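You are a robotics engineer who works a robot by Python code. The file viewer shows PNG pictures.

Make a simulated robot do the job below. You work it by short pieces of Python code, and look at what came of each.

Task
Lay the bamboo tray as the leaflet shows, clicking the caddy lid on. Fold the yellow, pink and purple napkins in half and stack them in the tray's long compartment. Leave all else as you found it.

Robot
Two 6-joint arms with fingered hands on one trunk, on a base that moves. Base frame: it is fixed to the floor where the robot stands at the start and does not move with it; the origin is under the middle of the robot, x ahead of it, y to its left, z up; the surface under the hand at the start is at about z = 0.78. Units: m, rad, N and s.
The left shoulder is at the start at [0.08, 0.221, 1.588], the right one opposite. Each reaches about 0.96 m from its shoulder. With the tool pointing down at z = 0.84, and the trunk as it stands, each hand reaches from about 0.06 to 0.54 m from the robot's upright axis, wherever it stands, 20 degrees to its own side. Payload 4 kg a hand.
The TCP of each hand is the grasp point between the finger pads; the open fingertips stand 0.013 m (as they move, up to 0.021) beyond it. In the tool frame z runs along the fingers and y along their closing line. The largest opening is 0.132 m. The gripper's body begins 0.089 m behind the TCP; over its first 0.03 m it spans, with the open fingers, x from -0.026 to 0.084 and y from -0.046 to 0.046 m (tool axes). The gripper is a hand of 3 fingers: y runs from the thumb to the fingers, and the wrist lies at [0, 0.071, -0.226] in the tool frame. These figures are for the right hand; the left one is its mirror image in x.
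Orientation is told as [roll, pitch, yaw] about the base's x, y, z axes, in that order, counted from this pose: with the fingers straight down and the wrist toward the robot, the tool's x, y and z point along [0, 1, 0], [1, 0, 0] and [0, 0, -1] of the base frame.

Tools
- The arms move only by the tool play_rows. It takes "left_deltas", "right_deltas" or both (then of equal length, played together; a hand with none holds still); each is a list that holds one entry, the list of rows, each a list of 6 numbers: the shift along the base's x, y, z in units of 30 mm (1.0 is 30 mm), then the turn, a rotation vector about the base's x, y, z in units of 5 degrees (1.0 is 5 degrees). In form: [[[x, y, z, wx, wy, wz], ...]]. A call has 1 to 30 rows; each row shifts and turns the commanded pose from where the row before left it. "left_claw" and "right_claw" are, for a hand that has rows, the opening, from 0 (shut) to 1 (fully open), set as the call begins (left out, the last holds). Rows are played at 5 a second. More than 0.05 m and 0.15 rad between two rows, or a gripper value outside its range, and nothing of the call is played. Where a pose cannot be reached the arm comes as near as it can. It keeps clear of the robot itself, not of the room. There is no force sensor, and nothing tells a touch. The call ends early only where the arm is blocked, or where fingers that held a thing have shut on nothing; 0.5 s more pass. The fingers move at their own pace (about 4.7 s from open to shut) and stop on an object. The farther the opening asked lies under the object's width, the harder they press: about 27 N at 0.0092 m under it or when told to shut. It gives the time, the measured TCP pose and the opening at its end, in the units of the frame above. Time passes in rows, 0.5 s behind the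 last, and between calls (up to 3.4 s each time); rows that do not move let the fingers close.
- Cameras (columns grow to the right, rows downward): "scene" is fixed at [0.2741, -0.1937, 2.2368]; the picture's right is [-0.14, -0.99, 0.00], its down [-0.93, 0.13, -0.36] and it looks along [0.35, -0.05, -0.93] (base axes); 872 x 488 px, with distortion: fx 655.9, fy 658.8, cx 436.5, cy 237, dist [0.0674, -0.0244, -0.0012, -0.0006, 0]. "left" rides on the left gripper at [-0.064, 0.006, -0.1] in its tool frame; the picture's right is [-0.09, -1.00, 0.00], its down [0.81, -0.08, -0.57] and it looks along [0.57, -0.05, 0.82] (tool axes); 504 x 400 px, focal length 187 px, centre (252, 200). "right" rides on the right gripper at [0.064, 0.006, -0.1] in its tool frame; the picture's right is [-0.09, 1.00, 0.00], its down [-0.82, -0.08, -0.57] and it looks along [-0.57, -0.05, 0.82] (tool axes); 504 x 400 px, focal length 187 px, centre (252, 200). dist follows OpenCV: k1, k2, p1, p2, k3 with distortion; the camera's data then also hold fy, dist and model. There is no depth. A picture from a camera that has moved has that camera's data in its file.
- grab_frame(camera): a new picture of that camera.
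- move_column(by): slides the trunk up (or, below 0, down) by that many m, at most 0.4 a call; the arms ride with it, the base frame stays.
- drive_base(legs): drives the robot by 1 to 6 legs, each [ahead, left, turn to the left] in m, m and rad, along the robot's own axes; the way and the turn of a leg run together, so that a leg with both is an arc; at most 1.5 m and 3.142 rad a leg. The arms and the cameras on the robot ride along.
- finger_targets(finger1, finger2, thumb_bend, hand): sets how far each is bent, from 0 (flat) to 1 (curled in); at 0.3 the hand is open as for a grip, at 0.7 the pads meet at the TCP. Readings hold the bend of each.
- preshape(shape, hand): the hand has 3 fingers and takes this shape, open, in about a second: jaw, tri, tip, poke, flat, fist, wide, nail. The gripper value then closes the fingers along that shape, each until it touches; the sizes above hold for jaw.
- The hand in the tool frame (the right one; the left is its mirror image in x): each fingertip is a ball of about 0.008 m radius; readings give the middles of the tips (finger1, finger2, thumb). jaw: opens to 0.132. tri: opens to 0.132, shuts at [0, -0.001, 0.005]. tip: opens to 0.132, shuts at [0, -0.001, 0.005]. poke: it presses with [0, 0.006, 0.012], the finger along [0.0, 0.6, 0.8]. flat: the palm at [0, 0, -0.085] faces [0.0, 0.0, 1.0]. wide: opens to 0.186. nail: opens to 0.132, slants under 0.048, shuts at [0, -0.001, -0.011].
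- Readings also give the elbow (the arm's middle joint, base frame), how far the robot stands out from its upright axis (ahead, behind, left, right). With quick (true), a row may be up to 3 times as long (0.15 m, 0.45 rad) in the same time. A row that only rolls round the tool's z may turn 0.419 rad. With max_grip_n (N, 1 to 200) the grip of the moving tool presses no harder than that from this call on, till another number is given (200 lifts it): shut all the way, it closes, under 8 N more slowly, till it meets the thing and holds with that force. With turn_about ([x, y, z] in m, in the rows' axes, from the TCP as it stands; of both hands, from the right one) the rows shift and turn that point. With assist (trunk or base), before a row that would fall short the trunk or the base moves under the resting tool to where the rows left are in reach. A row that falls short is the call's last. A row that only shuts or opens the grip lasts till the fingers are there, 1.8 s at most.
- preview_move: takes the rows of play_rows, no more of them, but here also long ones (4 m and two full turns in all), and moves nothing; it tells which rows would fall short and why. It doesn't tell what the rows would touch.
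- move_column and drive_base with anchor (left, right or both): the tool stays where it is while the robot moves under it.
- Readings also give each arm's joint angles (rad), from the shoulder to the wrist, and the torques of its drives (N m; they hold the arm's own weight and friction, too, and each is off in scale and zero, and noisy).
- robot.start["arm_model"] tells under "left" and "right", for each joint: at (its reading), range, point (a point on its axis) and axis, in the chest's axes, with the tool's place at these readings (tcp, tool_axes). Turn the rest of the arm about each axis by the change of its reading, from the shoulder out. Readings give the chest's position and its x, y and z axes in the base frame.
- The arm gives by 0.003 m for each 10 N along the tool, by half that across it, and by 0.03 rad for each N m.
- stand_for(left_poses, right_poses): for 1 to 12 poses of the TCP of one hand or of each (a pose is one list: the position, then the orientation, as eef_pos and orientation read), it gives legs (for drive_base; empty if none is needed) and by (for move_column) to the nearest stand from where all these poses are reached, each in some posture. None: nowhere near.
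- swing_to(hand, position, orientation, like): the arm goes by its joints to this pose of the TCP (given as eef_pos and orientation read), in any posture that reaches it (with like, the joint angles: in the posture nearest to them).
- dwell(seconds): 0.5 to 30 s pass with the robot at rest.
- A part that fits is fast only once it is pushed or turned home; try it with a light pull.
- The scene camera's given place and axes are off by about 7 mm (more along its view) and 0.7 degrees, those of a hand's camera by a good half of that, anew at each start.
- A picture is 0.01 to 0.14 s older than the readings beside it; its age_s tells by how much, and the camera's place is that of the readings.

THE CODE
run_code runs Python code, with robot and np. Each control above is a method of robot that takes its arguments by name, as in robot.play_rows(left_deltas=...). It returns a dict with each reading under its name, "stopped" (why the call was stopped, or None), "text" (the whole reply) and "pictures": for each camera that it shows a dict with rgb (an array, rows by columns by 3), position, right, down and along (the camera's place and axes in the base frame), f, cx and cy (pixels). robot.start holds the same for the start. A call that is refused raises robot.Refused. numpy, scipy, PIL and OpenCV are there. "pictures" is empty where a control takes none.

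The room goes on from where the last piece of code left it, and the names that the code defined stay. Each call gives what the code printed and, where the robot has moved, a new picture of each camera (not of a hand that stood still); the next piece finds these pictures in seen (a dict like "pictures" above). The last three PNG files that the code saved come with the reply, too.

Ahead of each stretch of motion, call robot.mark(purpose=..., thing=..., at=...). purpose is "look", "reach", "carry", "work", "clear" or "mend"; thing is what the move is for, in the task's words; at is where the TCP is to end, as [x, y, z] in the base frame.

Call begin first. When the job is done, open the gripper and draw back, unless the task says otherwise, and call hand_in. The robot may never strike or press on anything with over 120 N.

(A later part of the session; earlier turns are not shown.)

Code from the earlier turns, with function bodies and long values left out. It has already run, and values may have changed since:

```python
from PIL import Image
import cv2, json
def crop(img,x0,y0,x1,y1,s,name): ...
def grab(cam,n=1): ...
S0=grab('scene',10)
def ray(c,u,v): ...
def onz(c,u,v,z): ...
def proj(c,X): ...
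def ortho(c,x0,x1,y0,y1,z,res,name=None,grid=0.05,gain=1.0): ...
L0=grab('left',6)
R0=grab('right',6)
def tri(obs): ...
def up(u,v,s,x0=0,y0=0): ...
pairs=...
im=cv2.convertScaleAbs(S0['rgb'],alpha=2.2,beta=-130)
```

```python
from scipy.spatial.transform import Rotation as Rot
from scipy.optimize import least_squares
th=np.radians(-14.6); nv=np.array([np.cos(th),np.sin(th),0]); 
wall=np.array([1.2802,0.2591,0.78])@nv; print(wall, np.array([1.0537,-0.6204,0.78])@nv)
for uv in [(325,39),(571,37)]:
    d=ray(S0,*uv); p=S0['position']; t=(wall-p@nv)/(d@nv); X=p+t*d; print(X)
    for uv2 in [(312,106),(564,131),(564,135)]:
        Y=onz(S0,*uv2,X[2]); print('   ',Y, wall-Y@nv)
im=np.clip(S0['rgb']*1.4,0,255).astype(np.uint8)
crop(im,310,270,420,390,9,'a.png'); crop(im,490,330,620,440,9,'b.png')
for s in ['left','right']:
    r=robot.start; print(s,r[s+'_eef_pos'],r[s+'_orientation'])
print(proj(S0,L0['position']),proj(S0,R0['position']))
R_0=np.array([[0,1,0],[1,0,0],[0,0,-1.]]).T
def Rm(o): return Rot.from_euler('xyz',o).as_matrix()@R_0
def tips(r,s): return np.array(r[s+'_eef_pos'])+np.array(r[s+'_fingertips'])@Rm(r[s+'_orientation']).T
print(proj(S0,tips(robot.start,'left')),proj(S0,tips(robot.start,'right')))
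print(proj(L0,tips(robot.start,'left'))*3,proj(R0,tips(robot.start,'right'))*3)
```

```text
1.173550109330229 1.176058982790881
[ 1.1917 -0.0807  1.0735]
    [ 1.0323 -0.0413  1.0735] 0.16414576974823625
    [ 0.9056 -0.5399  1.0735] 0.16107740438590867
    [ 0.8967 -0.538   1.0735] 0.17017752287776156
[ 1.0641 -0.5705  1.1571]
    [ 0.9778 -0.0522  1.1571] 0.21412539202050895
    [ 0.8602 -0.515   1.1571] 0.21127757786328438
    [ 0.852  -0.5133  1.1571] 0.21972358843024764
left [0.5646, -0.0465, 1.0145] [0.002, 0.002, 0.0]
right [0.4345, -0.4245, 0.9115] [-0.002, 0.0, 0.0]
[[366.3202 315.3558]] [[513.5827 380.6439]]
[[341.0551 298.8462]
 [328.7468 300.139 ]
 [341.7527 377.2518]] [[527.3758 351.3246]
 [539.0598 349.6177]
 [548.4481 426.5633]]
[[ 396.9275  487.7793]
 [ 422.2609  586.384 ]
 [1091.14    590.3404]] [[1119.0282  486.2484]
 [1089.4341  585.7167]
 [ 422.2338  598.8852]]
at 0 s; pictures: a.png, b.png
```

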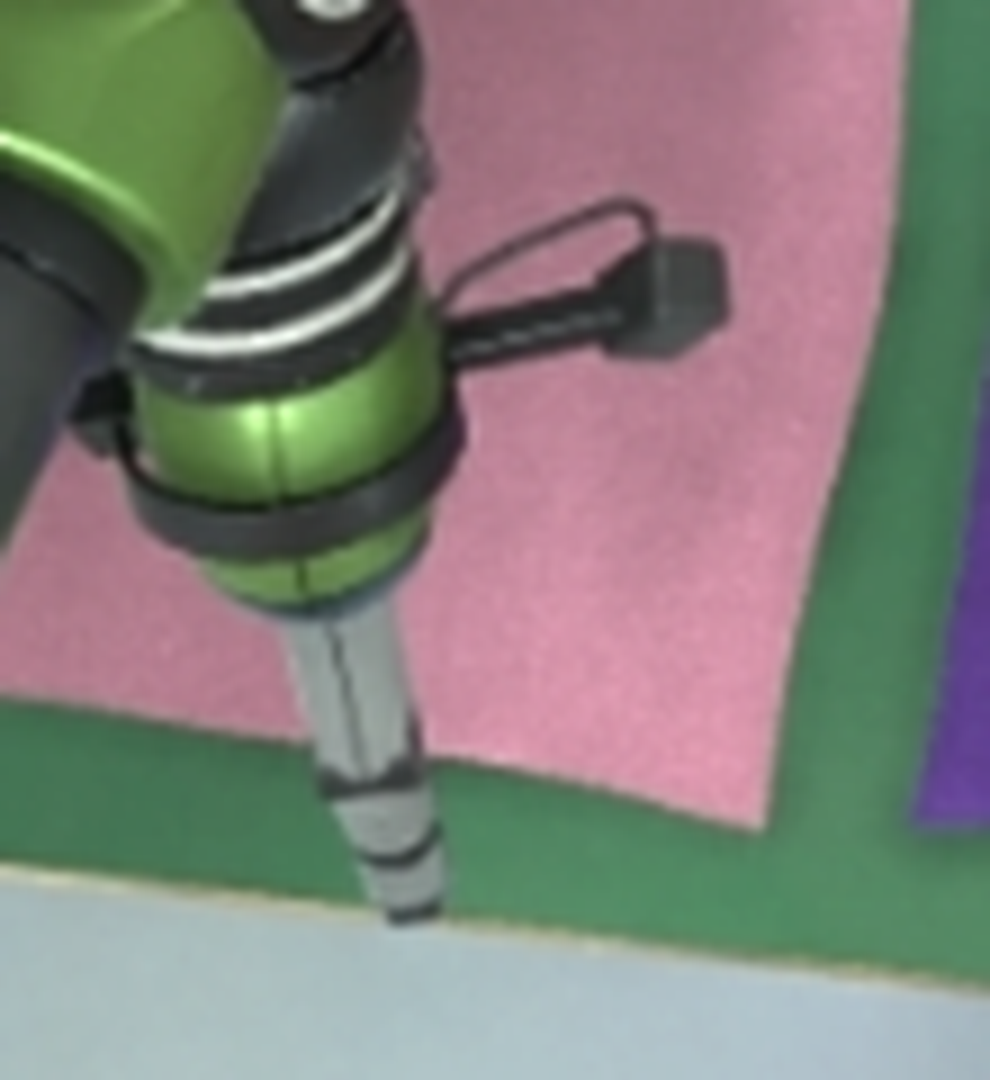

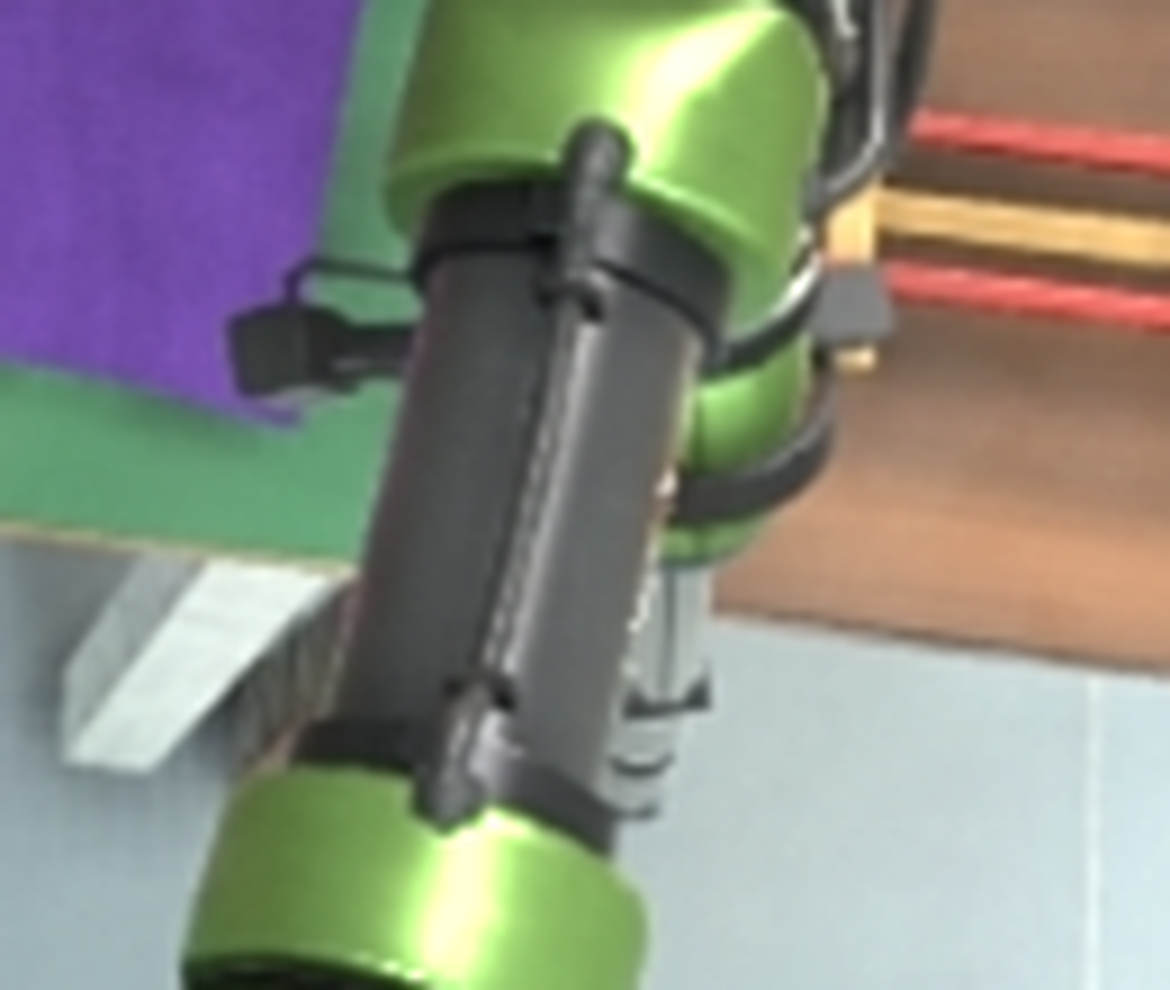

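```python
# ---- camera corrections (rotation in camera axes, shift in camera axes)
CAL={'scene':np.zeros(6),'left':np.zeros(6),'right':np.zeros(6)}
def cor(c,name,cal=None):
    k=(CAL if cal is None else cal)[name]
    M=np.stack([c['right'],c['down'],c['along']],1)
    U,_,Vt=np.linalg.svd(M); M=U@Vt
    M2=M@Rot.from_rotvec(k[:3]).as_matrix()
    o=dict(c); o['position']=np.array(c['position'])+M@k[3:]; o['right'],o['down'],o['along']=M2.T; return o
L0['name']='left';R0['name']='right';S0['name']='scene'
PTS={} # name -> dict(obs=[(cam,u,v,sig)], plane=True/False, fixed=None)
def addpt(n,obs,plane=False,fixed=None,fs=0.001):
    PTS.setdefault(n,dict(obs=[],plane=plane,fixed=fixed,fs=fs))['obs']+=obs
for n,a,c,b in pairs:
    if n in('trayFRbot',): continue
    if n=='purpFR': a=(2*(490+296/9),2*(330+424/9))
    addpt(n,[(S0,*up(*a,2),0.5),(c,*up(*b,3),0.7)],plane=n[:3] in('pin','pur','yel','mat'))
tl=tips(robot.start,'left');tr=tips(robot.start,'right')
addpt('Lthumb',[(S0,*up(412,895,9,310,270),0.8)],fixed=tl[2],fs=0.002)
addpt('Rthumb',[(S0,*up(632,790,9,490,330),1.0)],fixed=tr[2],fs=0.002)
def BA(verbose=True):
    names=list(PTS); X0=[]
    for n in names:
        p=PTS[n]
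        if p['fixed'] is not None: X0.append(p['fixed'])
        elif p['plane']: c,u,v,_=p['obs'][-1]; X0.append(onz(cor(c,c['name']),u,v,0.78))
        else: X0.append(tri([(cor(c,c['name']),u,v) for c,u,v,_ in p['obs']])[0])
    def res(x,det=False):
        cal={k:x[6*i:6*i+6] for i,k in enumerate(['scene','left','right'])}; zt=x[18]; X=x[19:].reshape(-1,3)
        r=[cal['scene'][:3]/np.radians(0.7),cal['scene'][3:]/[0.007,0.007,0.012]]
        for k in['left','right']: r+=[cal[k][:3]/np.radians(0.4),cal[k][3:]/0.003]
        r.append([(zt-ZP[0])/ZP[1]]); cache={}
        for n,Xi in zip(names,X):
            p=PTS[n]; e=[]
            for c,u,v,s in p['obs']:
                if id(c) not in cache: cache[id(c)]=cor(c,c['name'],cal)
                d=proj(cache[id(c)],Xi)[0]-[u,v]; r.append(d/s); e.append(np.round(d,1))
            if p['plane']: r.append([(Xi[2]-zt)/0.001])
            if p['fixed'] is not None: r.append((Xi-p['fixed'])/p['fs'])
            p['X']=Xi
            if det: print(n,Xi,*e)
        return np.concatenate(r)
    s=least_squares(res,np.concatenate([CAL['scene'],CAL['left'],CAL['right'],[0.78],np.ravel(X0)]),x_scale=0.01,loss='soft_l1',f_scale=2)
    for i,k in enumerate(['scene','left','right']): CAL[k]=s.x[6*i:6*i+6]; print(k,np.degrees(CAL[k][:3]),CAL[k][3:]*1000)
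    res(s.x,verbose); C=np.linalg.inv(s.jac.T@s.jac); print('zt',s.x[18],np.sqrt(C[18,18]),'cost',s.cost); return s.x[18]
ZP=(0.78,0.01)
ZT=BA()
SC=cor(S0,'scene')
for n,a in dict(matFL=(280,691),matBL=(415,197),brownB=(1125,271),brownB2=(1295,285),matF=(1058,786),brownF=(1740,877)).items(): print(n,onz(SC,*up(*a,2),ZT))
```

```text
scene [-0.7844 -0.9285  0.2311] [-2.3383 -0.9527 -4.8728]
left [ 0.0485 -0.0875 -0.1155] [-1.6236 -1.562  -0.4705]
right [-0.0447  0.1383  0.2002] [ 2.9897  0.7038 -0.2197]
pinkFR [ 0.5302 -0.11    0.7863] [ 0.1 -0.3] [0.3 0.2]
purpFL [ 0.5255 -0.146   0.7867] [0.  0.5] [-0.6 -0.1]
yelFL [0.6693 0.4057 0.7867] [-0.1  0. ] [ 0.  -0.7]
matFL [0.6462 0.4461 0.7861] [ 0.1 -0.1] [0.2 0.8]
purpFR [ 0.4589 -0.3819  0.7865] [0.1 0.1] [ 0.1 -0. ]
purpBR [ 0.6987 -0.4515  0.7864] [-0.1  0. ] [-0.   0.1]
whiteFL [ 0.3841 -0.6878  0.7849] [-0.  0.] [0. 0.]
whiteFR [ 0.305  -0.9774  0.788 ] [ 0. -0.] [-0. -0.]
trayFRtop [ 0.8369 -0.0873  0.8138] [-0.2  0. ] [ 0.  -0.2]
Lthumb [ 0.4882 -0.047   1.0095] [-0.1 -0.4]
Rthumb [ 0.3585 -0.4242  0.9078] [ 0.4 -0.3]
zt 0.7864468337385668 0.003589770644289833 cost 6.146166352122087
matFL [0.646  0.4462 0.7864]
matBL [1.2594 0.2888 0.7864]
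brownB [ 1.0281 -0.5847  0.7864]
brownB2 [ 0.9783 -0.7858  0.7864]
matF [ 0.4243 -0.3887  0.7864]
brownF [ 0.2458 -1.0621  0.7864]
at 0 s; pictures: none, as the robot has not moved
```

```python
TH=np.radians(-14.7); RT=Rot.from_euler('z',TH).as_matrix()
def T2B(p): return np.asarray(p,float)@RT.T
def B2T(p): return np.asarray(p,float)@RT
def camT(c):
    o=dict(c)
    for k in['position','right','down','along']: o[k]=B2T(c[k])
    return o
ST=camT(SC)
_=ortho(ST,0.45,1.2,-0.35,0.65,ZT,0.0008,'ortho.png',gain=1.3)
# kinematics
AM=robot.start['arm_model']; IDX=[0,1,3,4,5,6]
def fk(s,q):
    m=AM[s]; R=np.eye(3); t=np.zeros(3); pts=[];axs=[]
    for k,i in enumerate(IDX):
        p=np.array(m['point'][i]); a=np.array(m['axis'][i]); a=a/np.linalg.norm(a)
        pts.append(R@p+t); axs.append(R@a)
        Ri=cv2.Rodrigues(a*(q[k]-m['at'][i]))[0]
        t=t+R@(p-Ri@p); R=R@Ri
    return R@np.array(m['tcp'])+t, R@np.array(m['tool_axes']).T, np.array(pts), np.array(axs)
LIM=np.array([AM['left']['range'][i] for i in IDX])
def ik(s,p,R,q0,it=60):
    q=np.array(q0,float)
    for _ in range(it):
        pp,RR,pts,axs=fk(s,q)
        e=np.r_[p-pp,0.3*Rot.from_matrix(R@RR.T).as_rotvec()]
        if np.linalg.norm(e)<2e-4: break
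        J=np.vstack([np.cross(axs,pp-pts).T,0.3*axs.T])
        dq=np.linalg.solve(J.T@J+1e-4*np.eye(6),J.T@e); dq*=min(1,0.4/np.abs(dq).max())
        q=np.clip(q+dq,LIM[:,0],LIM[:,1])
    return q,np.linalg.norm(e)
def qof(r,s): return np.array(r[s+'_joint angles'])[IDX]
for s in['left','right']: print(qof(robot.start,s), fk(s,qof(robot.start,s))[0])
wall=1.148
for uv in [(325,39),(571,37)]:
    d=ray(ST,*uv); p=ST['position']; t=(wall-p[0])/d[0]; X=p+t*d; print(X)
    for uv2 in [(312,106),(564,131),(564,135)]: print('   ',onz(ST,*uv2,X[2]))
# base outline from left cam
LT=cor(L0,'left')
for z in (0.2,0.25,0.3,0.35):
    print(z,[onz(LT,*up(u,v,3),z)[:2].round(2) for u,v in [(985,330),(1250,135),(1080,500),(1382,200),(1245,250),(1150,440)]])
```

```text
[-0.449  0.763  0.616  0.312 -2.007  0.489] [ 0.562  -0.0454 -0.573 ]
[ 0.447  0.281  1.103 -0.312 -2.011 -0.489] [ 0.4316 -0.4232 -0.6764]
[1.148  0.2434 1.0775]
    [0.9863 0.2416 1.0775]
    [ 0.9868 -0.2697  1.0775]
    [ 0.9779 -0.2703  1.0775]
[ 1.148  -0.2602  1.1571]
    [0.9403 0.2171 1.1571]
    [ 0.9407 -0.2592  1.1571]
    [ 0.9324 -0.2597  1.1571]
0.2 [array([0.22, 0.01]), array([-0.04, -0.24]), array([-0.03,  0.26]), array([-0.25, -0.2 ]), array([-0.1 , -0.13]), array([-0.1 ,  0.14])]
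0.25 [array([0.24, 0.  ]), array([-0.  , -0.23]), array([-0.  ,  0.24]), array([-0.2 , -0.19]), array([-0.06, -0.12]), array([-0.07,  0.13])]
0.3 [array([ 0.26, -0.01]), array([ 0.03, -0.23]), array([0.03, 0.22]), array([-0.16, -0.19]), array([-0.03, -0.12]), array([-0.03,  0.12])]
0.35 [array([ 0.28, -0.01]), array([ 0.06, -0.22]), array([0.07, 0.2 ]), array([-0.11, -0.18]), array([ 0.01, -0.12]), array([0.01, 0.1 ])]
at 0 s; pictures: ortho.png
```

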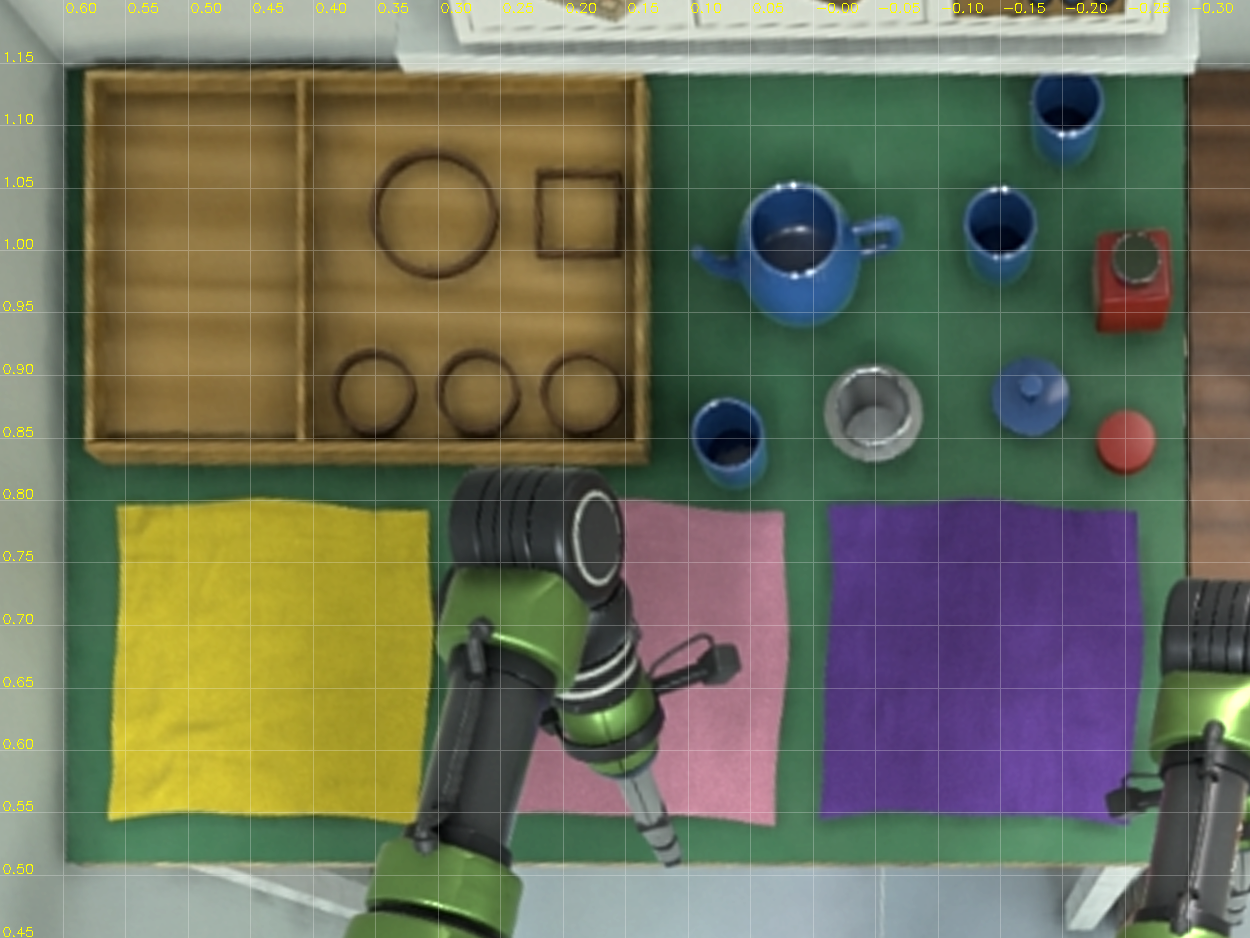

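```python
def circ(c,r,z,n=72):
    t=np.linspace(0,2*np.pi,n); return np.stack([c[0]+r*np.cos(t),c[1]+r*np.sin(t),np.full(n,z)],1)
def sq(c,h,z,ang=0,h2=None):
    h2=h if h2 is None else h2
    P=np.array([[h,h2],[h,-h2],[-h,-h2],[-h,h2],[h,h2]])@Rot.from_euler('z',ang,degrees=True).as_matrix()[:2,:2].T+np.array(c[:2])
    P=np.concatenate([np.linspace(P[i],P[i+1],8) for i in range(4)])
    return np.c_[P,np.full(len(P),z)]
def overlay(c,curves,box,s,name,gain=1.4,gamma=0.8):
    x0,y0,x1,y1=box
    im=np.clip(255*(c['rgb'][y0:y1,x0:x1]/255.*gain)**gamma,0,255).astype(np.uint8)
    im=np.array(Image.fromarray(im).resize(((x1-x0)*s,(y1-y0)*s),Image.BICUBIC))
    cols=[(255,255,0),(255,0,255),(0,255,255),(255,128,0),(255,255,255)]
    for i,C in enumerate(curves):
        C=np.atleast_2d(C)
        ok=(C-c['position'])@c['along']>0.01
        if not ok.any(): continue
        uv=(proj(c,C[ok])-[x0,y0]+0.5)*s-0.5
        if len(uv)==1: cv2.drawMarker(im,tuple(np.round(uv[0]).astype(int)),cols[i%5],cv2.MARKER_CROSS,14,1)
        else: cv2.polylines(im,[np.round(np.clip(uv,-1e4,1e4)*16).astype(np.int32)],False,cols[i%5],1,cv2.LINE_AA,4)
    Image.fromarray(im).save(name)
def P8(u,v,z): return onz(ST,*up(u,v,8,380,125),z)
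for n,pts in dict(cupA=[(48,828),(242,828),(146,733),(146,920),(155,968)],cupB=[(833,387),(1023,387),(928,298),(928,476),(920,538)],pot=[(266,350),(516,350),(390,235),(390,465),(230,440),(556,440),(394,583)]).items():
    for z in (0.786,0.80,0.82,0.84,0.85,0.86,0.87,0.88): print(n,z,*[P8(u,v,z)[:2] for u,v in pts])
LTt=camT(cor(L0,'left'))
for z in (0.786,0.84,0.85): print(z,[onz(LTt,*up(u,v,3),z)[:2] for u,v in [(75,80),(122,20),(200,93),(230,50)]])
RC=dict(position=np.array([0.064,0.006,-0.1]),right=np.array([-0.09,1,0]),down=np.array([-0.82,-0.08,-0.57]),along=np.array([-0.57,-0.05,0.82]),f=187.3,cx=252,cy=200)
for u,v,x in [(315,730,0.012),(395,605,0.011),(1242,600,0.023),(1175,482,0.022),(1190,1020,0.025),(380,1080,0.013)]:
    d=ray(RC,*up(u,v,3)); print((u,v),RC['position']+d*(x-0.064)/d[0])
for uv in [(35,412),(72,408),(50,487)]:
    d=ray(ST,*uv); p=ST['position']; print(uv,[p+d*(b-p[1])/d[1] for b in (0.6,0.53)])
```

```text
cupA 0.786 [0.8491 0.0965] [0.8558 0.0391] [0.8825 0.0718] [0.8238 0.0634] [0.8093 0.0586]
cupA 0.8 [0.8439 0.0944] [0.8505 0.0377] [0.877 0.07 ] [0.8189 0.0617] [0.8045 0.057 ]
cupA 0.82 [0.8366 0.0915] [0.8431 0.0355] [0.8692 0.0674] [0.8119 0.0592] [0.7977 0.0546]
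cupA 0.84 [0.8292 0.0886] [0.8356 0.0334] [0.8613 0.0648] [0.8048 0.0568] [0.7909 0.0522]
cupA 0.85 [0.8255 0.0871] [0.8319 0.0323] [0.8574 0.0635] [0.8013 0.0555] [0.7875 0.051 ]
cupA 0.86 [0.8219 0.0857] [0.8282 0.0313] [0.8535 0.0623] [0.7978 0.0543] [0.7841 0.0498]
cupA 0.87 [0.8182 0.0842] [0.8245 0.0302] [0.8496 0.061 ] [0.7943 0.0531] [0.7806 0.0486]
cupA 0.88 [0.8145 0.0828] [0.8207 0.0292] [0.8457 0.0597] [0.7908 0.0518] [0.7772 0.0474]
cupB 0.786 [ 1.019  -0.1211] [ 1.0255 -0.1787] [ 1.0522 -0.1471] [ 0.9927 -0.1526] [ 0.972  -0.1521]
cupB 0.8 [ 1.0122 -0.1211] [ 1.0187 -0.1781] [ 1.0451 -0.1468] [ 0.9862 -0.1523] [ 0.9657 -0.1518]
cupB 0.82 [ 1.0025 -0.121 ] [ 1.0089 -0.1772] [ 1.0349 -0.1464] [ 0.9768 -0.1518] [ 0.9566 -0.1513]
cupB 0.84 [ 0.9928 -0.1209] [ 0.9991 -0.1763] [ 1.0248 -0.146 ] [ 0.9675 -0.1513] [ 0.9476 -0.1508]
cupB 0.85 [ 0.988  -0.1209] [ 0.9942 -0.1759] [ 1.0197 -0.1458] [ 0.9628 -0.151 ] [ 0.9431 -0.1505]
cupB 0.86 [ 0.9831 -0.1208] [ 0.9893 -0.1755] [ 1.0146 -0.1455] [ 0.9582 -0.1507] [ 0.9385 -0.1503]
cupB 0.87 [ 0.9783 -0.1208] [ 0.9844 -0.175 ] [ 1.0095 -0.1453] [ 0.9535 -0.1505] [ 0.934 -0.15 ]
cupB 0.88 [ 0.9734 -0.1208] [ 0.9795 -0.1746] [ 1.0045 -0.1451] [ 0.9488 -0.1502] [ 0.9295 -0.1498]
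pot 0.786 [1.0117 0.0529] [ 1.0204 -0.0233] [1.0549 0.02  ] [0.9778 0.0103] [0.9804 0.0598] [ 0.9918 -0.039 ] [0.9393 0.0042]
pot 0.8 [1.005  0.0513] [ 1.0136 -0.0242] [1.0477 0.0187] [0.9714 0.009 ] [0.974  0.0582] [ 0.9853 -0.0398] [0.9332 0.003 ]
pot 0.82 [0.9954 0.049 ] [ 1.0039 -0.0255] [1.0376 0.0168] [0.9622 0.0073] [0.9649 0.0557] [ 0.9759 -0.0408] [0.9246 0.0014]
pot 0.84 [0.9858 0.0467] [ 0.9942 -0.0268] [1.0274 0.015 ] [0.9531 0.0056] [0.9557 0.0533] [ 0.9666 -0.0419] [ 0.916  -0.0003]
pot 0.85 [0.981  0.0455] [ 0.9893 -0.0274] [1.0223 0.0141] [0.9485 0.0047] [0.9511 0.0521] [ 0.962  -0.0424] [ 0.9117 -0.0011]
pot 0.86 [0.9762 0.0444] [ 0.9845 -0.028 ] [1.0172 0.0131] [0.944  0.0039] [0.9465 0.0509] [ 0.9573 -0.0429] [ 0.9074 -0.0019]
pot 0.87 [0.9714 0.0432] [ 0.9796 -0.0287] [1.0121 0.0122] [0.9394 0.003 ] [0.9419 0.0497] [ 0.9526 -0.0434] [ 0.9031 -0.0028]
pot 0.88 [0.9666 0.0421] [ 0.9747 -0.0293] [1.007  0.0113] [0.9348 0.0021] [0.9373 0.0485] [ 0.948 -0.044] [ 0.8988 -0.0036]
0.786 [array([0.8746, 0.0969]), array([0.8507, 0.0686]), array([0.8248, 0.0831]), array([0.8103, 0.0633])]
0.84 [array([0.8266, 0.087 ]), array([0.8066, 0.0634]), array([0.7849, 0.0755]), array([0.7728, 0.059 ])]
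0.85 [array([0.8177, 0.0852]), array([0.7984, 0.0625]), array([0.7775, 0.0741]), array([0.7659, 0.0582])]
(315, 730) [ 0.012  -0.0587 -0.0479]
(395, 605) [ 0.011  -0.0651 -0.0165]
(1242, 600) [ 0.023   0.0576 -0.0479]
(1175, 482) [ 0.022   0.0704 -0.0147]
(1190, 1020) [ 0.025   0.0266 -0.0877]
(380, 1080) [ 0.013  -0.0273 -0.0859]
(35, 412) [array([0.3422, 0.6   , 1.0703]), array([0.3394, 0.53  , 1.1849])]
(72, 408) [array([0.3592, 0.6   , 0.9637]), array([0.3547, 0.53  , 1.0887])]
(50, 487) [array([0.2217, 0.6   , 0.9533]), array([0.2306, 0.53  , 1.0793])]
at 0 s; pictures: none, as the robot has not moved
```

```python
def Rz(d): return Rot.from_euler('z',d,degrees=True).as_matrix()
def ori(yaw,tilt=0,az=180):
    # yaw in table axes; wrist leans by tilt (deg) toward azimuth az
    ax=np.array([-np.sin(np.radians(az)),np.cos(np.radians(az)),0])
    return Rot.from_rotvec(ax*np.radians(tilt)).as_matrix()@Rz(yaw)@R_0
def hand_sph(s,gap):
    m=1 if s=='right' else -1; S=[]
    tip=np.array([gap/2+0.0085,0.005]); base=np.array([0.027,-0.087])
    f=np.clip(gap/0.132,0,1); mid=np.array([0.032+0.026*f,-0.04-0.008*f]); dis=np.array([tip[0]+0.011-0.016*f,-0.013])
    pl=[(tip,0.008),(dis,0.010),((dis+mid)/2,0.011),(mid,0.012),((mid+base)/2,0.013)]
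    for x,sg in[(0.012,1),(-0.012,1),(0,-1)]:
        for p,r in pl: S.append([x,sg*p[0],p[1],r])
    S+=[[0,0.018,-0.105,0.03],[0,-0.018,-0.105,0.03],[0,0,-0.13,0.04],[0,0.025,-0.17,0.042],[0,0.05,-0.2,0.045],[m*0.068,0.006,-0.107,0.02],[m*0.045,0.01,-0.125,0.015],[-m*0.045,0.02,-0.16,0.015]]
    return np.array(S)
def chestT(st): return np.array([st[0],st[1],st[3]]),Rz(st[2])
def spheres(s,q,st,gap):
    c,Rc=chestT(st); p,R,pts,axs=fk(s,q); H=hand_sph(s,gap)
    S=[np.c_[p+H[:,:3]@R.T,H[:,3]]]
    sh,el,wr=pts[1],pts[2],pts[4]
    A=[np.r_[wr+k*0.02*axs[4],0.052] for k in(-1,1)]
    A+=[np.r_[el+(wr-el)*t,0.048] for t in(0.25,0.4,0.55,0.7,0.85)]
    A+=[np.r_[el+k*0.03*axs[2],0.072] for k in(-1,1)]
    A+=[np.r_[sh+(el-sh)*t,0.075] for t in(0.25,0.5,0.75)]+[np.r_[sh,0.1]]
    S=np.vstack(S+[np.array(A)]); S[:,:3]=S[:,:3]@Rc.T+c; return S
def dbox(S,lo,hi):
    d=np.maximum(np.array(lo)-S[:,:3],S[:,:3]-np.array(hi)); return np.linalg.norm(np.maximum(d,0),axis=1)+np.minimum(d.max(1),0)-S[:,3]
def dcyl(S,c,r,z1):
    d=np.c_[np.linalg.norm(S[:,:2]-c[:2],axis=1)-r,S[:,2]-z1]; return np.linalg.norm(np.maximum(d,0),axis=1)+np.minimum(d.max(1),0)-S[:,3]
ROOM={'back':([1.148,-2,0],[2,2,3]),'leftwall':([-2,0.598,0],[2,2,3]),'shelf':([0.92,-0.27,1.135],[1.2,0.23,2]),'rail':([-0.3,0.525,1.04],[0.37,0.6,1.11]),'towel':([0.85,-1.5,0.85],[1.2,-0.42,1.2])}
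OBJ={'pot':([0.982,0.008],0.05,0.872),'handle':([0.97,-0.055],0.015,0.865),'cupA':([0.83,0.06],0.029,0.845),'cupB':([0.993,-0.148],0.029,0.845),'cupC':([1.08,-0.2],0.029,0.845),'caddy':([0.965,-0.25],0.038,0.86),'strainer':([0.845,-0.047],0.038,0.84),'lid':([0.872,-0.172],0.031,0.82),'cap':([0.842,-0.25],0.023,0.803)}
def clear(S,skip=(),obj=None):
    out={k:dbox(S,*v).min() for k,v in ROOM.items() if k not in skip}
    out['table']=dbox(S[15:],[0.51,-2,0.7],[1.2,0.6,0.82]).min()
    for k,v in (OBJ if obj is None else obj).items():
        if k not in skip: out[k]=dcyl(S,np.array(v[0]),v[1],v[2]).min()
    k=min(out,key=out.get); return out[k],k
def solve(s,p,R,st,q0=None):
    c,Rc=chestT(st); pc=Rc.T@(np.array(p)-c); Rcc=Rc.T@R
    if q0 is not None: return ik(s,pc,Rcc,q0)
    m=-1 if s=='left' else 1; best=None
    for r,w in[(0,0),(1.2,-1.5),(-1.2,1.5),(1,-2.5),(-1,2.5)]:
        q,e=ik(s,pc,Rcc,[0,0.6,1.0,r,-1.3,w],30)
        if best is None or e<best[1]: best=(q,e)
        if e<3e-4: break
    return best
def marg(q): return np.minimum(q-LIM[:,0],LIM[:,1]-q).min()
def test(s,p,o,st,gap=0.08,skip=(),obj=None):
    q,e=solve(s,p,ori(*o),st)
    if e>1e-3: return None
    return q,clear(spheres(s,q,st,gap),skip,obj)
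def show(s,p,os_,st,**k):
    for o in os_:
        t=test(s,p,o,st,**k); print(s,p,o,'--' if t is None else (np.round(t[0],2),round(marg(t[0]),2),round(t[1][0],3),t[1][1]))
for st in [(0.42,0.12,0,1.40),(0.42,0.12,0,1.30)]:
  print(st)
  for s in['right','left']:
    show(s,[0.982,0.008,0.82],[(12,0),(12,25,-78),(192,0),(192,25,-78),(222,20,-48),(-18,25,-108),(162,25,-108)],st,gap=0.12,skip=['pot','handle'])
    show(s,[1.027,0.303,0.83],[(-90,0),(-90,25),(90,0),(90,25),(120,20,210),(-120,25,150),(60,25,150)],st,gap=0.12,skip=['pot','handle'])
```

```text
(0.42, 0.12, 0, 1.4)
right [0.982, 0.008, 0.82] (12, 0) --
right [0.982, 0.008, 0.82] (12, 25, -78) --
right [0.982, 0.008, 0.82] (192, 0) --
right [0.982, 0.008, 0.82] (192, 25, -78) (array([-0.  ,  0.14,  1.51,  0.55, -1.05,  2.97]), np.float64(0.04), np.float64(0.028), 'cupB')
right [0.982, 0.008, 0.82] (222, 20, -48) (array([-0.01,  0.28,  1.35,  0.7 , -1.3 ,  2.47]), np.float64(0.53), np.float64(0.034), 'strainer')
right [0.982, 0.008, 0.82] (-18, 25, -108) --
right [0.982, 0.008, 0.82] (162, 25, -108) (array([-0.1 ,  0.02,  1.66,  0.05, -0.88, -2.58]), np.float64(0.42), np.float64(0.039), 'strainer')
right [1.027, 0.303, 0.83] (-90, 0) (array([-0.56,  0.83,  0.51,  0.69, -1.03,  1.86]), np.float64(0.47), np.float64(-0.017), 'shelf')
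right [1.027, 0.303, 0.83] (-90, 25) (array([-0.65,  0.48,  1.06,  0.44, -0.84,  1.89]), np.float64(1.03), np.float64(0.042), 'shelf')
right [1.027, 0.303, 0.83] (90, 0) --
right [1.027, 0.303, 0.83] (90, 25) --
right [1.027, 0.303, 0.83] (120, 20, 210) (array([-0.78,  0.71,  0.69, -0.78, -1.36, -1.02]), np.float64(0.65), np.float64(0.047), 'shelf')
right [1.027, 0.303, 0.83] (-120, 25, 150) (array([-0.76,  0.55,  0.94, -0.2 , -0.71,  2.79]), np.float64(0.21), np.float64(0.055), 'shelf')
right [1.027, 0.303, 0.83] (60, 25, 150) --
left [0.982, 0.008, 0.82] (12, 0) --
left [0.982, 0.008, 0.82] (12, 25, -78) --
left [0.982, 0.008, 0.82] (192, 0) (array([-0.7 ,  0.46,  1.13, -0.58, -1.17, -2.12]), np.float64(0.83), np.float64(0.026), 'shelf')
left [0.982, 0.008, 0.82] (192, 25, -78) --
left [0.982, 0.008, 0.82] (222, 20, -48) --
left [0.982, 0.008, 0.82] (-18, 25, -108) --
left [0.982, 0.008, 0.82] (162, 25, -108) (array([-0.8 ,  0.53,  0.95, -0.73, -1.07, -2.58]), np.float64(0.42), np.float64(0.039), 'strainer')
left [1.027, 0.303, 0.83] (-90, 0) (array([-0.2 ,  0.45,  1.17, -0.69, -1.74, -1.44]), np.float64(0.27), np.float64(0.017), 'shelf')
left [1.027, 0.303, 0.83] (-90, 25) (array([-0.25,  0.18,  1.5 , -0.78, -1.49, -1.17]), np.float64(0.52), np.float64(0.036), 'shelf')
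left [1.027, 0.303, 0.83] (90, 0) (array([ 0.06,  0.42,  1.22,  0.7 , -1.66,  1.57]), np.float64(0.35), np.float64(0.033), 'back')
left [1.027, 0.303, 0.83] (90, 25) (array([ 0.07,  0.14,  1.54,  0.74, -1.37,  1.3 ]), np.float64(0.63), np.float64(0.075), 'table')
left [1.027, 0.303, 0.83] (120, 20, 210) (array([-0.04,  0.12,  1.59,  0.47, -1.1 ,  1.92]), np.float64(0.91), np.float64(0.063), 'shelf')
left [1.027, 0.303, 0.83] (-120, 25, 150) (array([-0.13,  0.09,  1.61, -0.55, -1.1 , -1.71]), np.float64(0.91), np.float64(0.058), 'table')
left [1.027, 0.303, 0.83] (60, 25, 150) (array([ 0.15,  0.29,  1.35,  0.8 , -1.76,  0.85]), np.float64(0.25), np.float64(0.068), 'back')
(0.42, 0.12, 0, 1.3)
right [0.982, 0.008, 0.82] (12, 0) --
right [0.982, 0.008, 0.82] (12, 25, -78) --
right [0.982, 0.008, 0.82] (192, 0) --
right [0.982, 0.008, 0.82] (192, 25, -78) --
right [0.982, 0.008, 0.82] (222, 20, -48) (array([-0.01,  0.3 ,  1.61,  0.67, -1.52,  2.65]), np.float64(0.35), np.float64(0.034), 'strainer')
right [0.982, 0.008, 0.82] (-18, 25, -108) --
right [0.982, 0.008, 0.82] (162, 25, -108) (array([-0.1 ,  0.06,  1.91,  0.04, -1.17, -2.57]), np.float64(0.44), np.float64(0.035), 'table')
right [1.027, 0.303, 0.83] (-90, 0) (array([-0.56,  0.74,  0.96,  0.6 , -1.33,  2.1 ]), np.float64(0.68), np.float64(0.018), 'shelf')
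right [1.027, 0.303, 0.83] (-90, 25) (array([-0.65,  0.48,  1.35,  0.36, -1.1 ,  2.02]), np.float64(0.9), np.float64(0.043), 'shelf')
right [1.027, 0.303, 0.83] (90, 0) --
right [1.027, 0.303, 0.83] (90, 25) (array([-0.83,  0.82,  0.76, -0.77, -1.83, -0.69]), np.float64(0.18), np.float64(0.058), 'table')
right [1.027, 0.303, 0.83] (120, 20, 210) (array([-0.78,  0.66,  1.07, -0.76, -1.6 , -1.26]), np.float64(0.41), np.float64(0.063), 'shelf')
right [1.027, 0.303, 0.83] (-120, 25, 150) (array([-0.76,  0.54,  1.26, -0.15, -1.  ,  2.72]), np.float64(0.28), np.float64(0.055), 'shelf')
right [1.027, 0.303, 0.83] (60, 25, 150) --
left [0.982, 0.008, 0.82] (12, 0) --
left [0.982, 0.008, 0.82] (12, 25, -78) --
left [0.982, 0.008, 0.82] (192, 0) (array([-0.7 ,  0.47,  1.4 , -0.54, -1.42, -2.27]), np.float64(0.59), np.float64(0.027), 'shelf')
left [0.982, 0.008, 0.82] (192, 25, -78) (array([-0.79,  0.72,  0.91, -0.8 , -1.54, -2.31]), np.float64(0.47), np.float64(0.033), 'strainer')
left [0.982, 0.008, 0.82] (222, 20, -48) (array([-0.74,  0.88,  0.63, -0.74, -1.73, -1.84]), np.float64(0.28), np.float64(0.034), 'strainer')
left [0.982, 0.008, 0.82] (-18, 25, -108) --
left [0.982, 0.008, 0.82] (162, 25, -108) (array([-0.8 ,  0.51,  1.27, -0.65, -1.31, -2.79]), np.float64(0.21), np.float64(0.039), 'strainer')
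left [1.027, 0.303, 0.83] (-90, 0) (array([-0.2 ,  0.47,  1.42, -0.74, -1.95, -1.63]), np.float64(0.06), np.float64(0.017), 'shelf')
left [1.027, 0.303, 0.83] (-90, 25) (array([-0.25,  0.21,  1.74, -0.79, -1.69, -1.37]), np.float64(0.32), np.float64(0.037), 'shelf')
left [1.027, 0.303, 0.83] (90, 0) (array([ 0.06,  0.44,  1.47,  0.73, -1.87,  1.75]), np.float64(0.14), np.float64(0.033), 'back')
left [1.027, 0.303, 0.83] (90, 25) (array([ 0.07,  0.18,  1.79,  0.73, -1.59,  1.49]), np.float64(0.42), np.float64(0.045), 'table')
left [1.027, 0.303, 0.83] (120, 20, 210) (array([-0.04,  0.17,  1.83,  0.43, -1.35,  2.05]), np.float64(0.66), np.float64(0.044), 'table')
left [1.027, 0.303, 0.83] (-120, 25, 150) (array([-0.13,  0.13,  1.85, -0.5 , -1.35, -1.86]), np.float64(0.66), np.float64(0.04), 'table')
left [1.027, 0.303, 0.83] (60, 25, 150) (array([ 0.14,  0.31,  1.6 ,  0.86, -1.95,  1.06]), np.float64(0.06), np.float64(0.062), 'table')
at 0 s; pictures: none, as the robot has not moved
```

```python
def PR(v):
    v=np.asarray(v,float); return v[:3], Rz(v[3])@Rot.from_rotvec(np.radians([v[4],v[5],0])).as_matrix()@R_0
def vec(p,R,yaw0=0):
    M=R@R_0.T; zt=M[:,2]; ax=np.cross([0,0,1],zt); n=np.linalg.norm(ax)
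    rv=ax/n*np.arctan2(n,zt[2]) if n>1e-9 else np.zeros(3)
    Y=Rot.from_rotvec(rv).as_matrix().T@M; yaw=np.degrees(np.arctan2(Y[1,0],Y[0,0])); yaw=yaw0+(yaw-yaw0+180)%360-180
    t=np.degrees(Rz(yaw).T@rv); return np.r_[p,yaw,t[0],t[1]]
LAST=robot.start
def meas(s,r=None,yaw0=None):
    r=LAST if r is None else r
    return vec(B2T(r[s+'_eef_pos']),RT.T@Rm(r[s+'_orientation']),CMD[s][3] if yaw0 is None else yaw0)
CMD={s:meas(s,yaw0=0) for s in('left','right')}
def stand(r=None):
    r=LAST if r is None else r
    c=B2T(r['chest position']); return (c[0],c[1],np.degrees(r['robot x, y, heading'][2]-TH),c[2])
def dense(W,blend=0.5,n=40):
    W=[np.asarray(w,float) for w in W]; out=[W[0]]; seg=[0]
    bl=[blend]*len(W) if np.isscalar(blend) else [0]+list(blend)+[0]
    cur=W[0]
    for i in range(1,len(W)):
        if i<len(W)-1 and bl[i]>0:
            A=W[i]+(W[i-1]-W[i])*bl[i]; B=W[i]+(W[i+1]-W[i])*bl[i]
            for t in np.linspace(0,1,n)[1:]: out.append(cur+(A-cur)*t); seg.append(i-1)
            for t in np.linspace(0,1,n)[1:]: out.append((1-t)**2*A+2*t*(1-t)*W[i]+t*t*B); seg.append(i-1 if t<0.5 else i)
            cur=B
        else:
            for t in np.linspace(0,1,n)[1:]: out.append(cur+(W[i]-cur)*t); seg.append(i-1)
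            cur=W[i]
    return np.array(out),np.array(seg)
def timed(D,cap,w=7.0,acc=0.012,vend=0.004):
    # D dense samples (k hands x 6); cap = m per row at each sample
    k=D.shape[1]//6; d=np.diff(D,axis=0).reshape(len(D)-1,k,6)
    ds=np.maximum(np.linalg.norm(d[:,:,:3],axis=2),np.linalg.norm(d[:,:,3:],axis=2)*0.04/w).max(1)+1e-9
    v=np.array(cap,float); v[0]=min(v[0],vend); v[-1]=min(v[-1],vend)
    for i in range(1,len(v)): v[i]=min(v[i],np.sqrt(v[i-1]**2+2*acc*ds[i-1]))
    for i in range(len(v)-2,-1,-1): v[i]=min(v[i],np.sqrt(v[i+1]**2+2*acc*ds[i]))
    t=np.r_[0,np.cumsum(ds/((v[1:]+v[:-1])/2))]; N=max(1,int(np.ceil(t[-1])))
    tt=np.linspace(0,t[-1],N+1); return np.stack([np.interp(tt,t,D[:,j]) for j in range(D.shape[1])],1)
def plan(v=0.04,blend=0.5,start=None,**wp):
    hands=list(wp); n=len(wp[hands[0]]); st=CMD if start is None else start
    W=[np.concatenate([st[h] for h in hands])]+[np.concatenate([wp[h][i] for h in hands]) for i in range(n)]
    D,seg=dense(W,blend); cap=np.full(len(D),v) if np.isscalar(v) else np.array(v)[seg]
    P=timed(D,cap); return {h:P[:,6*i:6*i+6] for i,h in enumerate(hands)}
def rows(P):
    out=[]
    for a,b in zip(P[:-1],P[1:]):
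        (pa,Ra),(pb,Rb)=PR(a),PR(b)
        out.append(np.r_[T2B(pb-pa)/0.03,np.degrees(T2B(Rot.from_matrix(Rb@Ra.T).as_rotvec()))/5].tolist())
    return out
def hh(SL,SR): return (np.linalg.norm(SL[:,None,:3]-SR[None,:,:3],axis=2)-SL[:,None,3]-SR[None,:,3]).min()
def check(PP,gap=0.08,skip=(),st=None,q0=None,obj=None,verbose=True):
    st=stand() if st is None else st
    q={s:(qof(LAST,s) if q0 is None else q0[s]) for s in('left','right')}; N=len(next(iter(PP.values())))
    w={s:dict(err=0,marg=9,clear=(9,''),dq=0) for s in PP}; h=9
    for i in range(N):
        S={}
        for s in('left','right'):
            g=gap[s] if isinstance(gap,dict) else gap
            if s in PP:
                qq,e=solve(s,*PR(PP[s][i]),st,q[s]); 
                if i: w[s]['dq']=max(w[s]['dq'],np.abs(qq-q[s]).max())
                q[s]=qq; S[s]=spheres(s,qq,st,g); c=clear(S[s],skip,obj)
                w[s]['err']=max(w[s]['err'],e); w[s]['marg']=min(w[s]['marg'],marg(qq))
                if c[0]<w[s]['clear'][0]: w[s]['clear']=(c[0],c[1],i)
            else: S[s]=spheres(s,q[s],st,g)
        h=min(h,hh(S['left'],S['right']))
    if verbose:
        for s in w: print(s,'rows',N-1,'err %.4f marg %.2f dq %.2f'%(w[s]['err'],w[s]['marg'],w[s]['dq']),'clear %.3f'%w[s]['clear'][0],w[s]['clear'][1:],'q',q[s].round(2))
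        print('hand-hand %.3f'%h)
    return q,w,h
def report(r,hands=('left','right')):
    for s in hands: print(s,'T',meas(s,r).round(4),'d',(meas(s,r)-CMD[s]).round(4),'gap',r[s+'_finger_gap'],'q',qof(r,s).round(2))
    print('t',r['time_s'],'stopped',r['stopped'],'stand',np.round(stand(r),3))
def play(PP,quiet=False,**kw):
    global LAST
    RR={s:rows(PP[s]) for s in PP}; N=len(next(iter(RR.values()))); 
    for i in range(0,N,30):
        r=robot.play_rows(**{s+'_deltas':[RR[s][i:i+30]] for s in RR},**kw); LAST=r
        for s in PP: CMD[s]=PP[s][min(N,i+30)].copy()
        if r['stopped']: print(r['text']); break
    if not quiet: report(r,list(PP))
    return r
def prev(PP):
    RR={s:rows(PP[s])[:30] for s in PP}; print(robot.preview_move(**{s+'_deltas':[RR[s]] for s in RR})['text'][:900])
def mark(purpose,thing,at): robot.mark(purpose=purpose,thing=thing,at=[float(x) for x in T2B(np.asarray(at[:3],float))])
def sync():
    for s in CMD: CMD[s]=meas(s)
print(CMD,stand())
def inrobot(x,y,z,yaw,tx,ty,st=None):
    st=stand() if st is None else st
    p=Rz(st[2])@[x,y,0]; return np.array([st[0]+p[0],st[1]+p[1],z,yaw+st[2],tx,ty])
PP=plan(left=[inrobot(0.36,0.22,1.22,-95,45,0)],right=[inrobot(0.36,-0.24,1.2,-45,30,0)])
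check(PP,gap=0.132); prev(PP)
```

```text
{'left': array([ 0.5579,  0.0983,  1.0145, 14.6999,  0.1146,  0.1146]), 'right': array([ 0.528 , -0.3003,  0.9115, 14.7   , -0.1146, -0.    ])} (np.float64(0.0023817470006917345), np.float64(-0.00040900027468930436), np.float64(14.814591559026162), np.float64(1.5884999999999998))
left rows 18 err 0.2341 marg 0.00 dq 0.20 clear 0.150 ('rail', 18) q [-0.46 -0.65  2.57 -0.92 -1.56 -1.12]
right rows 18 err 0.3270 marg 0.00 dq 0.19 clear 0.166 ('table', 0) q [ 0.68 -0.04  2.35  1.39 -2.01  1.1 ]
hand-hand 0.195
left hand would fall short: row 1, 2, 3, 4, 5, 6, 7, 8, 9, 10, 11, 12, 13, 14, 15, 16, 17, 18 (row 1: joint 5 at its end (1 is at the shoulder); short by 0.007 m and 0.035 rad; no clear posture reaches the last pose from here; it does with the base 0.0 m ahead and 0.1 to the left; it does with the tool turned by [0.192, -0.017, 0.192] rad about the base axes; with assist the robot looks for a place from which the rows are in reach)
right hand would fall short: row 1, 2, 3, 4, 5, 6, 7, 8, 9, 10, 11, 12, 13, 14, 15, 16, 17, 18 (row 1: joint 5 at its end (1 is at the shoulder); short by 0.007 m and 0.017 rad; no clear posture reaches the last pose from here; it does with the base -0.318 m ahead and -0.318 to the left; with assist the robot looks for a place from which the rows are in reach)
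left fingertips at the last pose, as now bent (base frame): [[0.349, 0.148, 1.208], [0.366, 0.146, 1.
at 0 s; pictures: scene
```

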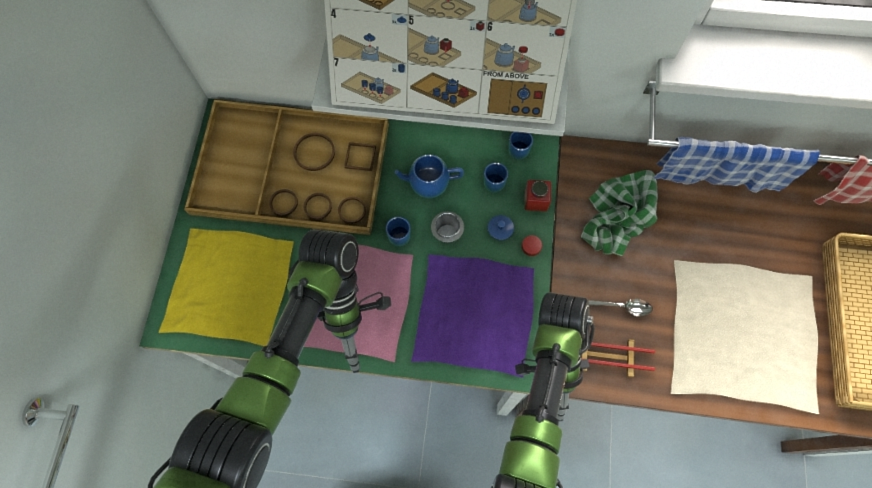

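```python
def fkv(s,q,st,yaw0):
    c,Rc=chestT(st); p,R,_,_=fk(s,q); return vec(Rc@p+c,Rc@R,yaw0)
def jpath(s,v0,v1,st=None,q0=None,n=60,q1=None):
    st=stand() if st is None else st
    qa,_=solve(s,*PR(v0),st,qof(LAST,s) if q0 is None else q0)
    qb,e=solve(s,*PR(v1),st,q1)
    out=[];y=v0[3]
    for t in np.linspace(0,1,n):
        v=fkv(s,qa+(qb-qa)*t,st,y); y=v[3]; out.append(v)
    out=np.array(out); v1=np.array(v1,float); v1[3]=y+(v1[3]-y+180)%360-180
    t=np.linspace(0,1,n)[:,None]; out+=(1-t)*(v0-out[0])+t*(v1-out[-1])
    print(s,'e %.4f'%e,qa.round(2),qb.round(2)); return out
def fromdense(v=0.04,**D):
    hands=list(D); DD=np.hstack([D[h] for h in hands]); P=timed(DD,np.full(len(DD),v) if np.isscalar(v) else v)
    return {h:P[:,6*i:6*i+6] for i,h in enumerate(hands)}
gl=inrobot(0.43,0.17,1.14,-100,50,0); gr=inrobot(0.41,-0.20,1.12,-60,35,0)
PP=fromdense(left=jpath('left',CMD['left'],gl),right=jpath('right',CMD['right'],gr))
check(PP,gap=0.132); prev(PP); print(PP['left'][::3].round(2)); print(PP['right'][::3].round(2))
```

```text
left e 0.0000 [-0.45  0.78  0.59  0.31 -2.    0.49] [-0.49 -0.51  2.31 -0.95 -1.34 -0.92]
right e 0.0139 [ 0.45  0.28  1.1  -0.31 -2.01 -0.49] [ 0.39 -0.25  2.19  0.98 -2.01  0.86]
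left rows 22 err 0.0002 marg 0.01 dq 0.11 clear 0.171 ('rail', 22) q [-0.49 -0.51  2.32 -0.96 -1.34 -0.92]
right rows 22 err 0.0139 marg 0.00 dq 0.08 clear 0.166 ('table', 0) q [ 0.39 -0.25  2.19  0.98 -2.01  0.86]
hand-hand 0.203
right hand would fall short: row 16, 19, 22 (row 16: joint 5 at its end (1 is at the shoulder); short by 0.019 m and 0.052 rad; no clear posture reaches the last pose from here; it does with the base -0.1 m ahead and 0.0 to the left; it does with the tool turned by [0.14, -0.227, 0.0] rad about the base axes; with assist the robot looks for a place from which the rows are in reach)
left fingertips at the last pose, as now bent (base frame): [[0.414, 0.098, 1.127], [0.429, 0.096, 1.146], [0.447, 0.244, 1.137]]
right fingertips at the last pose, as now bent (base frame): [[0.46, -0.258, 1.123], [0.443, -0.267, 1.109], [0.376, -0.134, 1.116]]
[[  0.56   0.1    1.01  14.7    0.11   0.11]
 [  0.56   0.11   0.99   7.35  -0.18  -8.56]
 [  0.55   0.14   0.96  -7.87   4.37 -21.85]
 [  0.53   0.17   0.96 -24.43  14.19 -29.49]
 [  0.5    0.2    0.99 -41.23  26.33 -30.12]
 [  0.46   0.22   1.03 -57.49  37.75 -24.11]
 [  0.41   0.25   1.08 -72.77  46.16 -12.84]
 [  0.38   0.27   1.13 -83.84  49.74  -1.54]]
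[[  0.53  -0.3    0.91  14.7   -0.11  -0.  ]
 [  0.53  -0.28   0.92   7.66   0.73  -5.76]
 [  0.54  -0.24   0.94  -4.84   5.46 -13.39]
 [  0.54  -0.21   0.97 -16.24  12.51 -16.63]
 [  0.52  -0.17   1.   -26.06  19.93 -15.86]
 [  0.5   -0.14   1.04 -34.21  26.5  -12.06]
 [  0.48  -0.11   1.08 -40.73  31.7   -6.21]
 [  0.45  -0.09   1.12 -44.74  34.69  -0.73]]
at 0 s; pictures: scene
```

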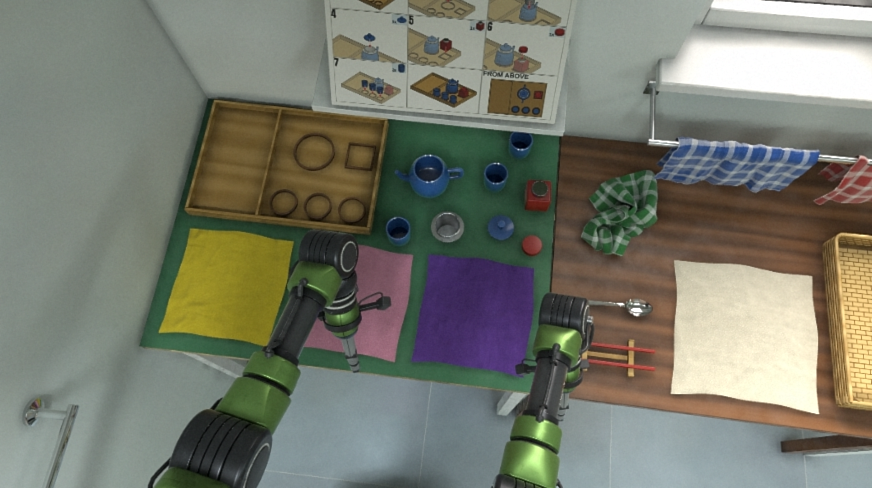

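```python
gr=inrobot(0.42,-0.21,1.11,-78,38,0)
PP=fromdense(left=jpath('left',CMD['left'],gl),right=jpath('right',CMD['right'],gr))
q,w,h=check(PP,gap=0.132)
txt=robot.preview_move(**{s+'_deltas':[rows(PP[s])] for s in PP})['text']; print(txt[:400])
if 'would fall short' not in txt:
    mark('reach','teapot',gr)
    r=play(PP)
```

```text
left e 0.0000 [-0.45  0.78  0.59  0.31 -2.    0.49] [-0.49 -0.51  2.31 -0.95 -1.34 -0.92]
right e 0.0000 [ 0.45  0.28  1.1  -0.31 -2.01 -0.49] [ 0.38 -0.37  2.24  0.94 -1.71  0.95]
left rows 22 err 0.0002 marg 0.01 dq 0.11 clear 0.171 ('rail', 22) q [-0.49 -0.51  2.32 -0.96 -1.34 -0.92]
right rows 22 err 0.0008 marg 0.00 dq 0.09 clear 0.164 ('table', 3) q [ 0.38 -0.37  2.24  0.94 -1.71  0.95]
hand-hand 0.202
every row is in reach
left fingertips at the last pose, as now bent (base frame): [[0.414, 0.098, 1.127], [0.429, 0.096, 1.146], [0.447, 0.244, 1.137]]
right fingertips at the last pose, as now bent (base frame): [[0.45, -0.279, 1.113], [0.431, -0.283, 1.098], [0.409, -0.136, 1.106]]
left T [  0.3734   0.2744   1.1396 -85.5905  50.019    0.1958] d [-0.0012  0.0005 -0.0004 -0.4051  0.019   0.1958] gap 0.132 q [-0.49 -0.51  2.32 -0.96 -1.33 -0.92]
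right T [  0.4611  -0.0957   1.1093 -63.068   38.2162  -0.1236] d [-0.001   0.0003 -0.0007  0.1174  0.2162 -0.1236] gap 0.132 q [ 0.38 -0.38  2.24  0.93 -1.71  0.94]
t 5.5 stopped None stand [ 0.     0.    14.815  1.588]
at 6 s; pictures: scene, right, left
```

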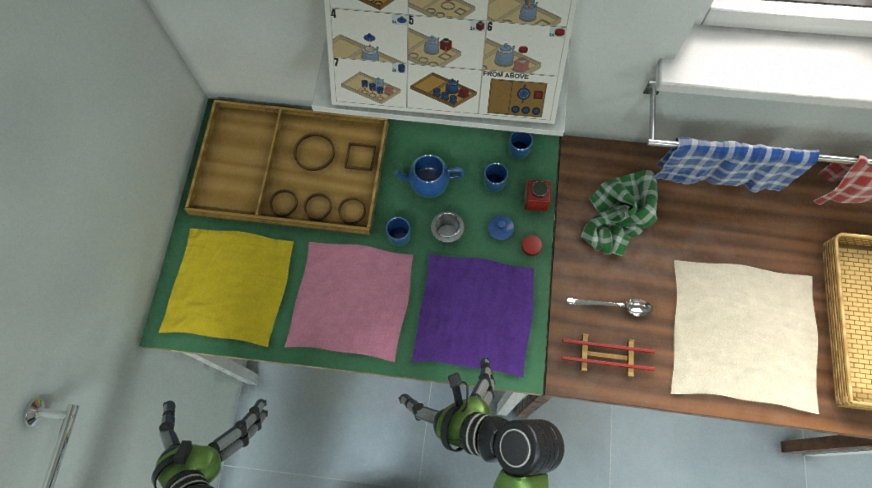

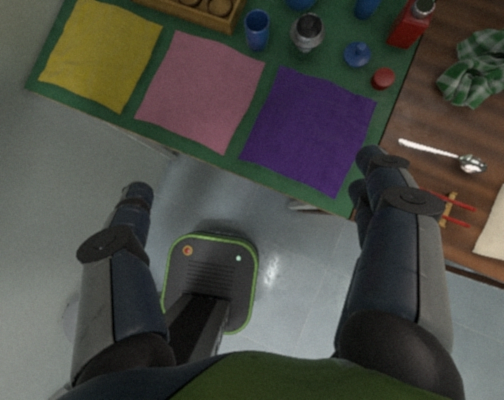

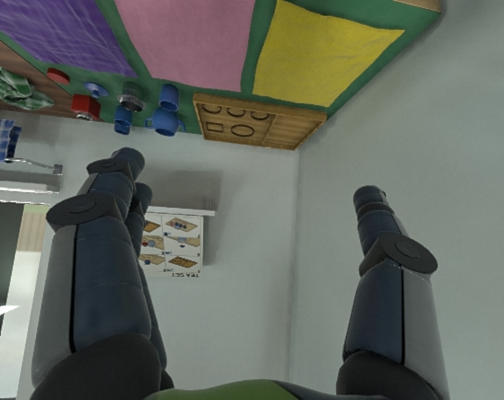

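```python
def G(cam,n=6):
    c=grab(cam,n); c['name']=cam; return c
def CT(c): return camT(cor(c,c['name']))
S1=G('scene',10);L1=G('left',10);R1=G('right',10)
overlay(CT(L1),[],(0,0,504,400),3,'l.png',1.3,0.85)
overlay(CT(R1),[],(0,0,504,250),3,'r.png',1.5,0.8)
overlay(CT(L1),[],(130,190,230,290),10,'l2.png',1.3,1)
```

```text
at 6 s; pictures: l.png, r.png, l2.png
```

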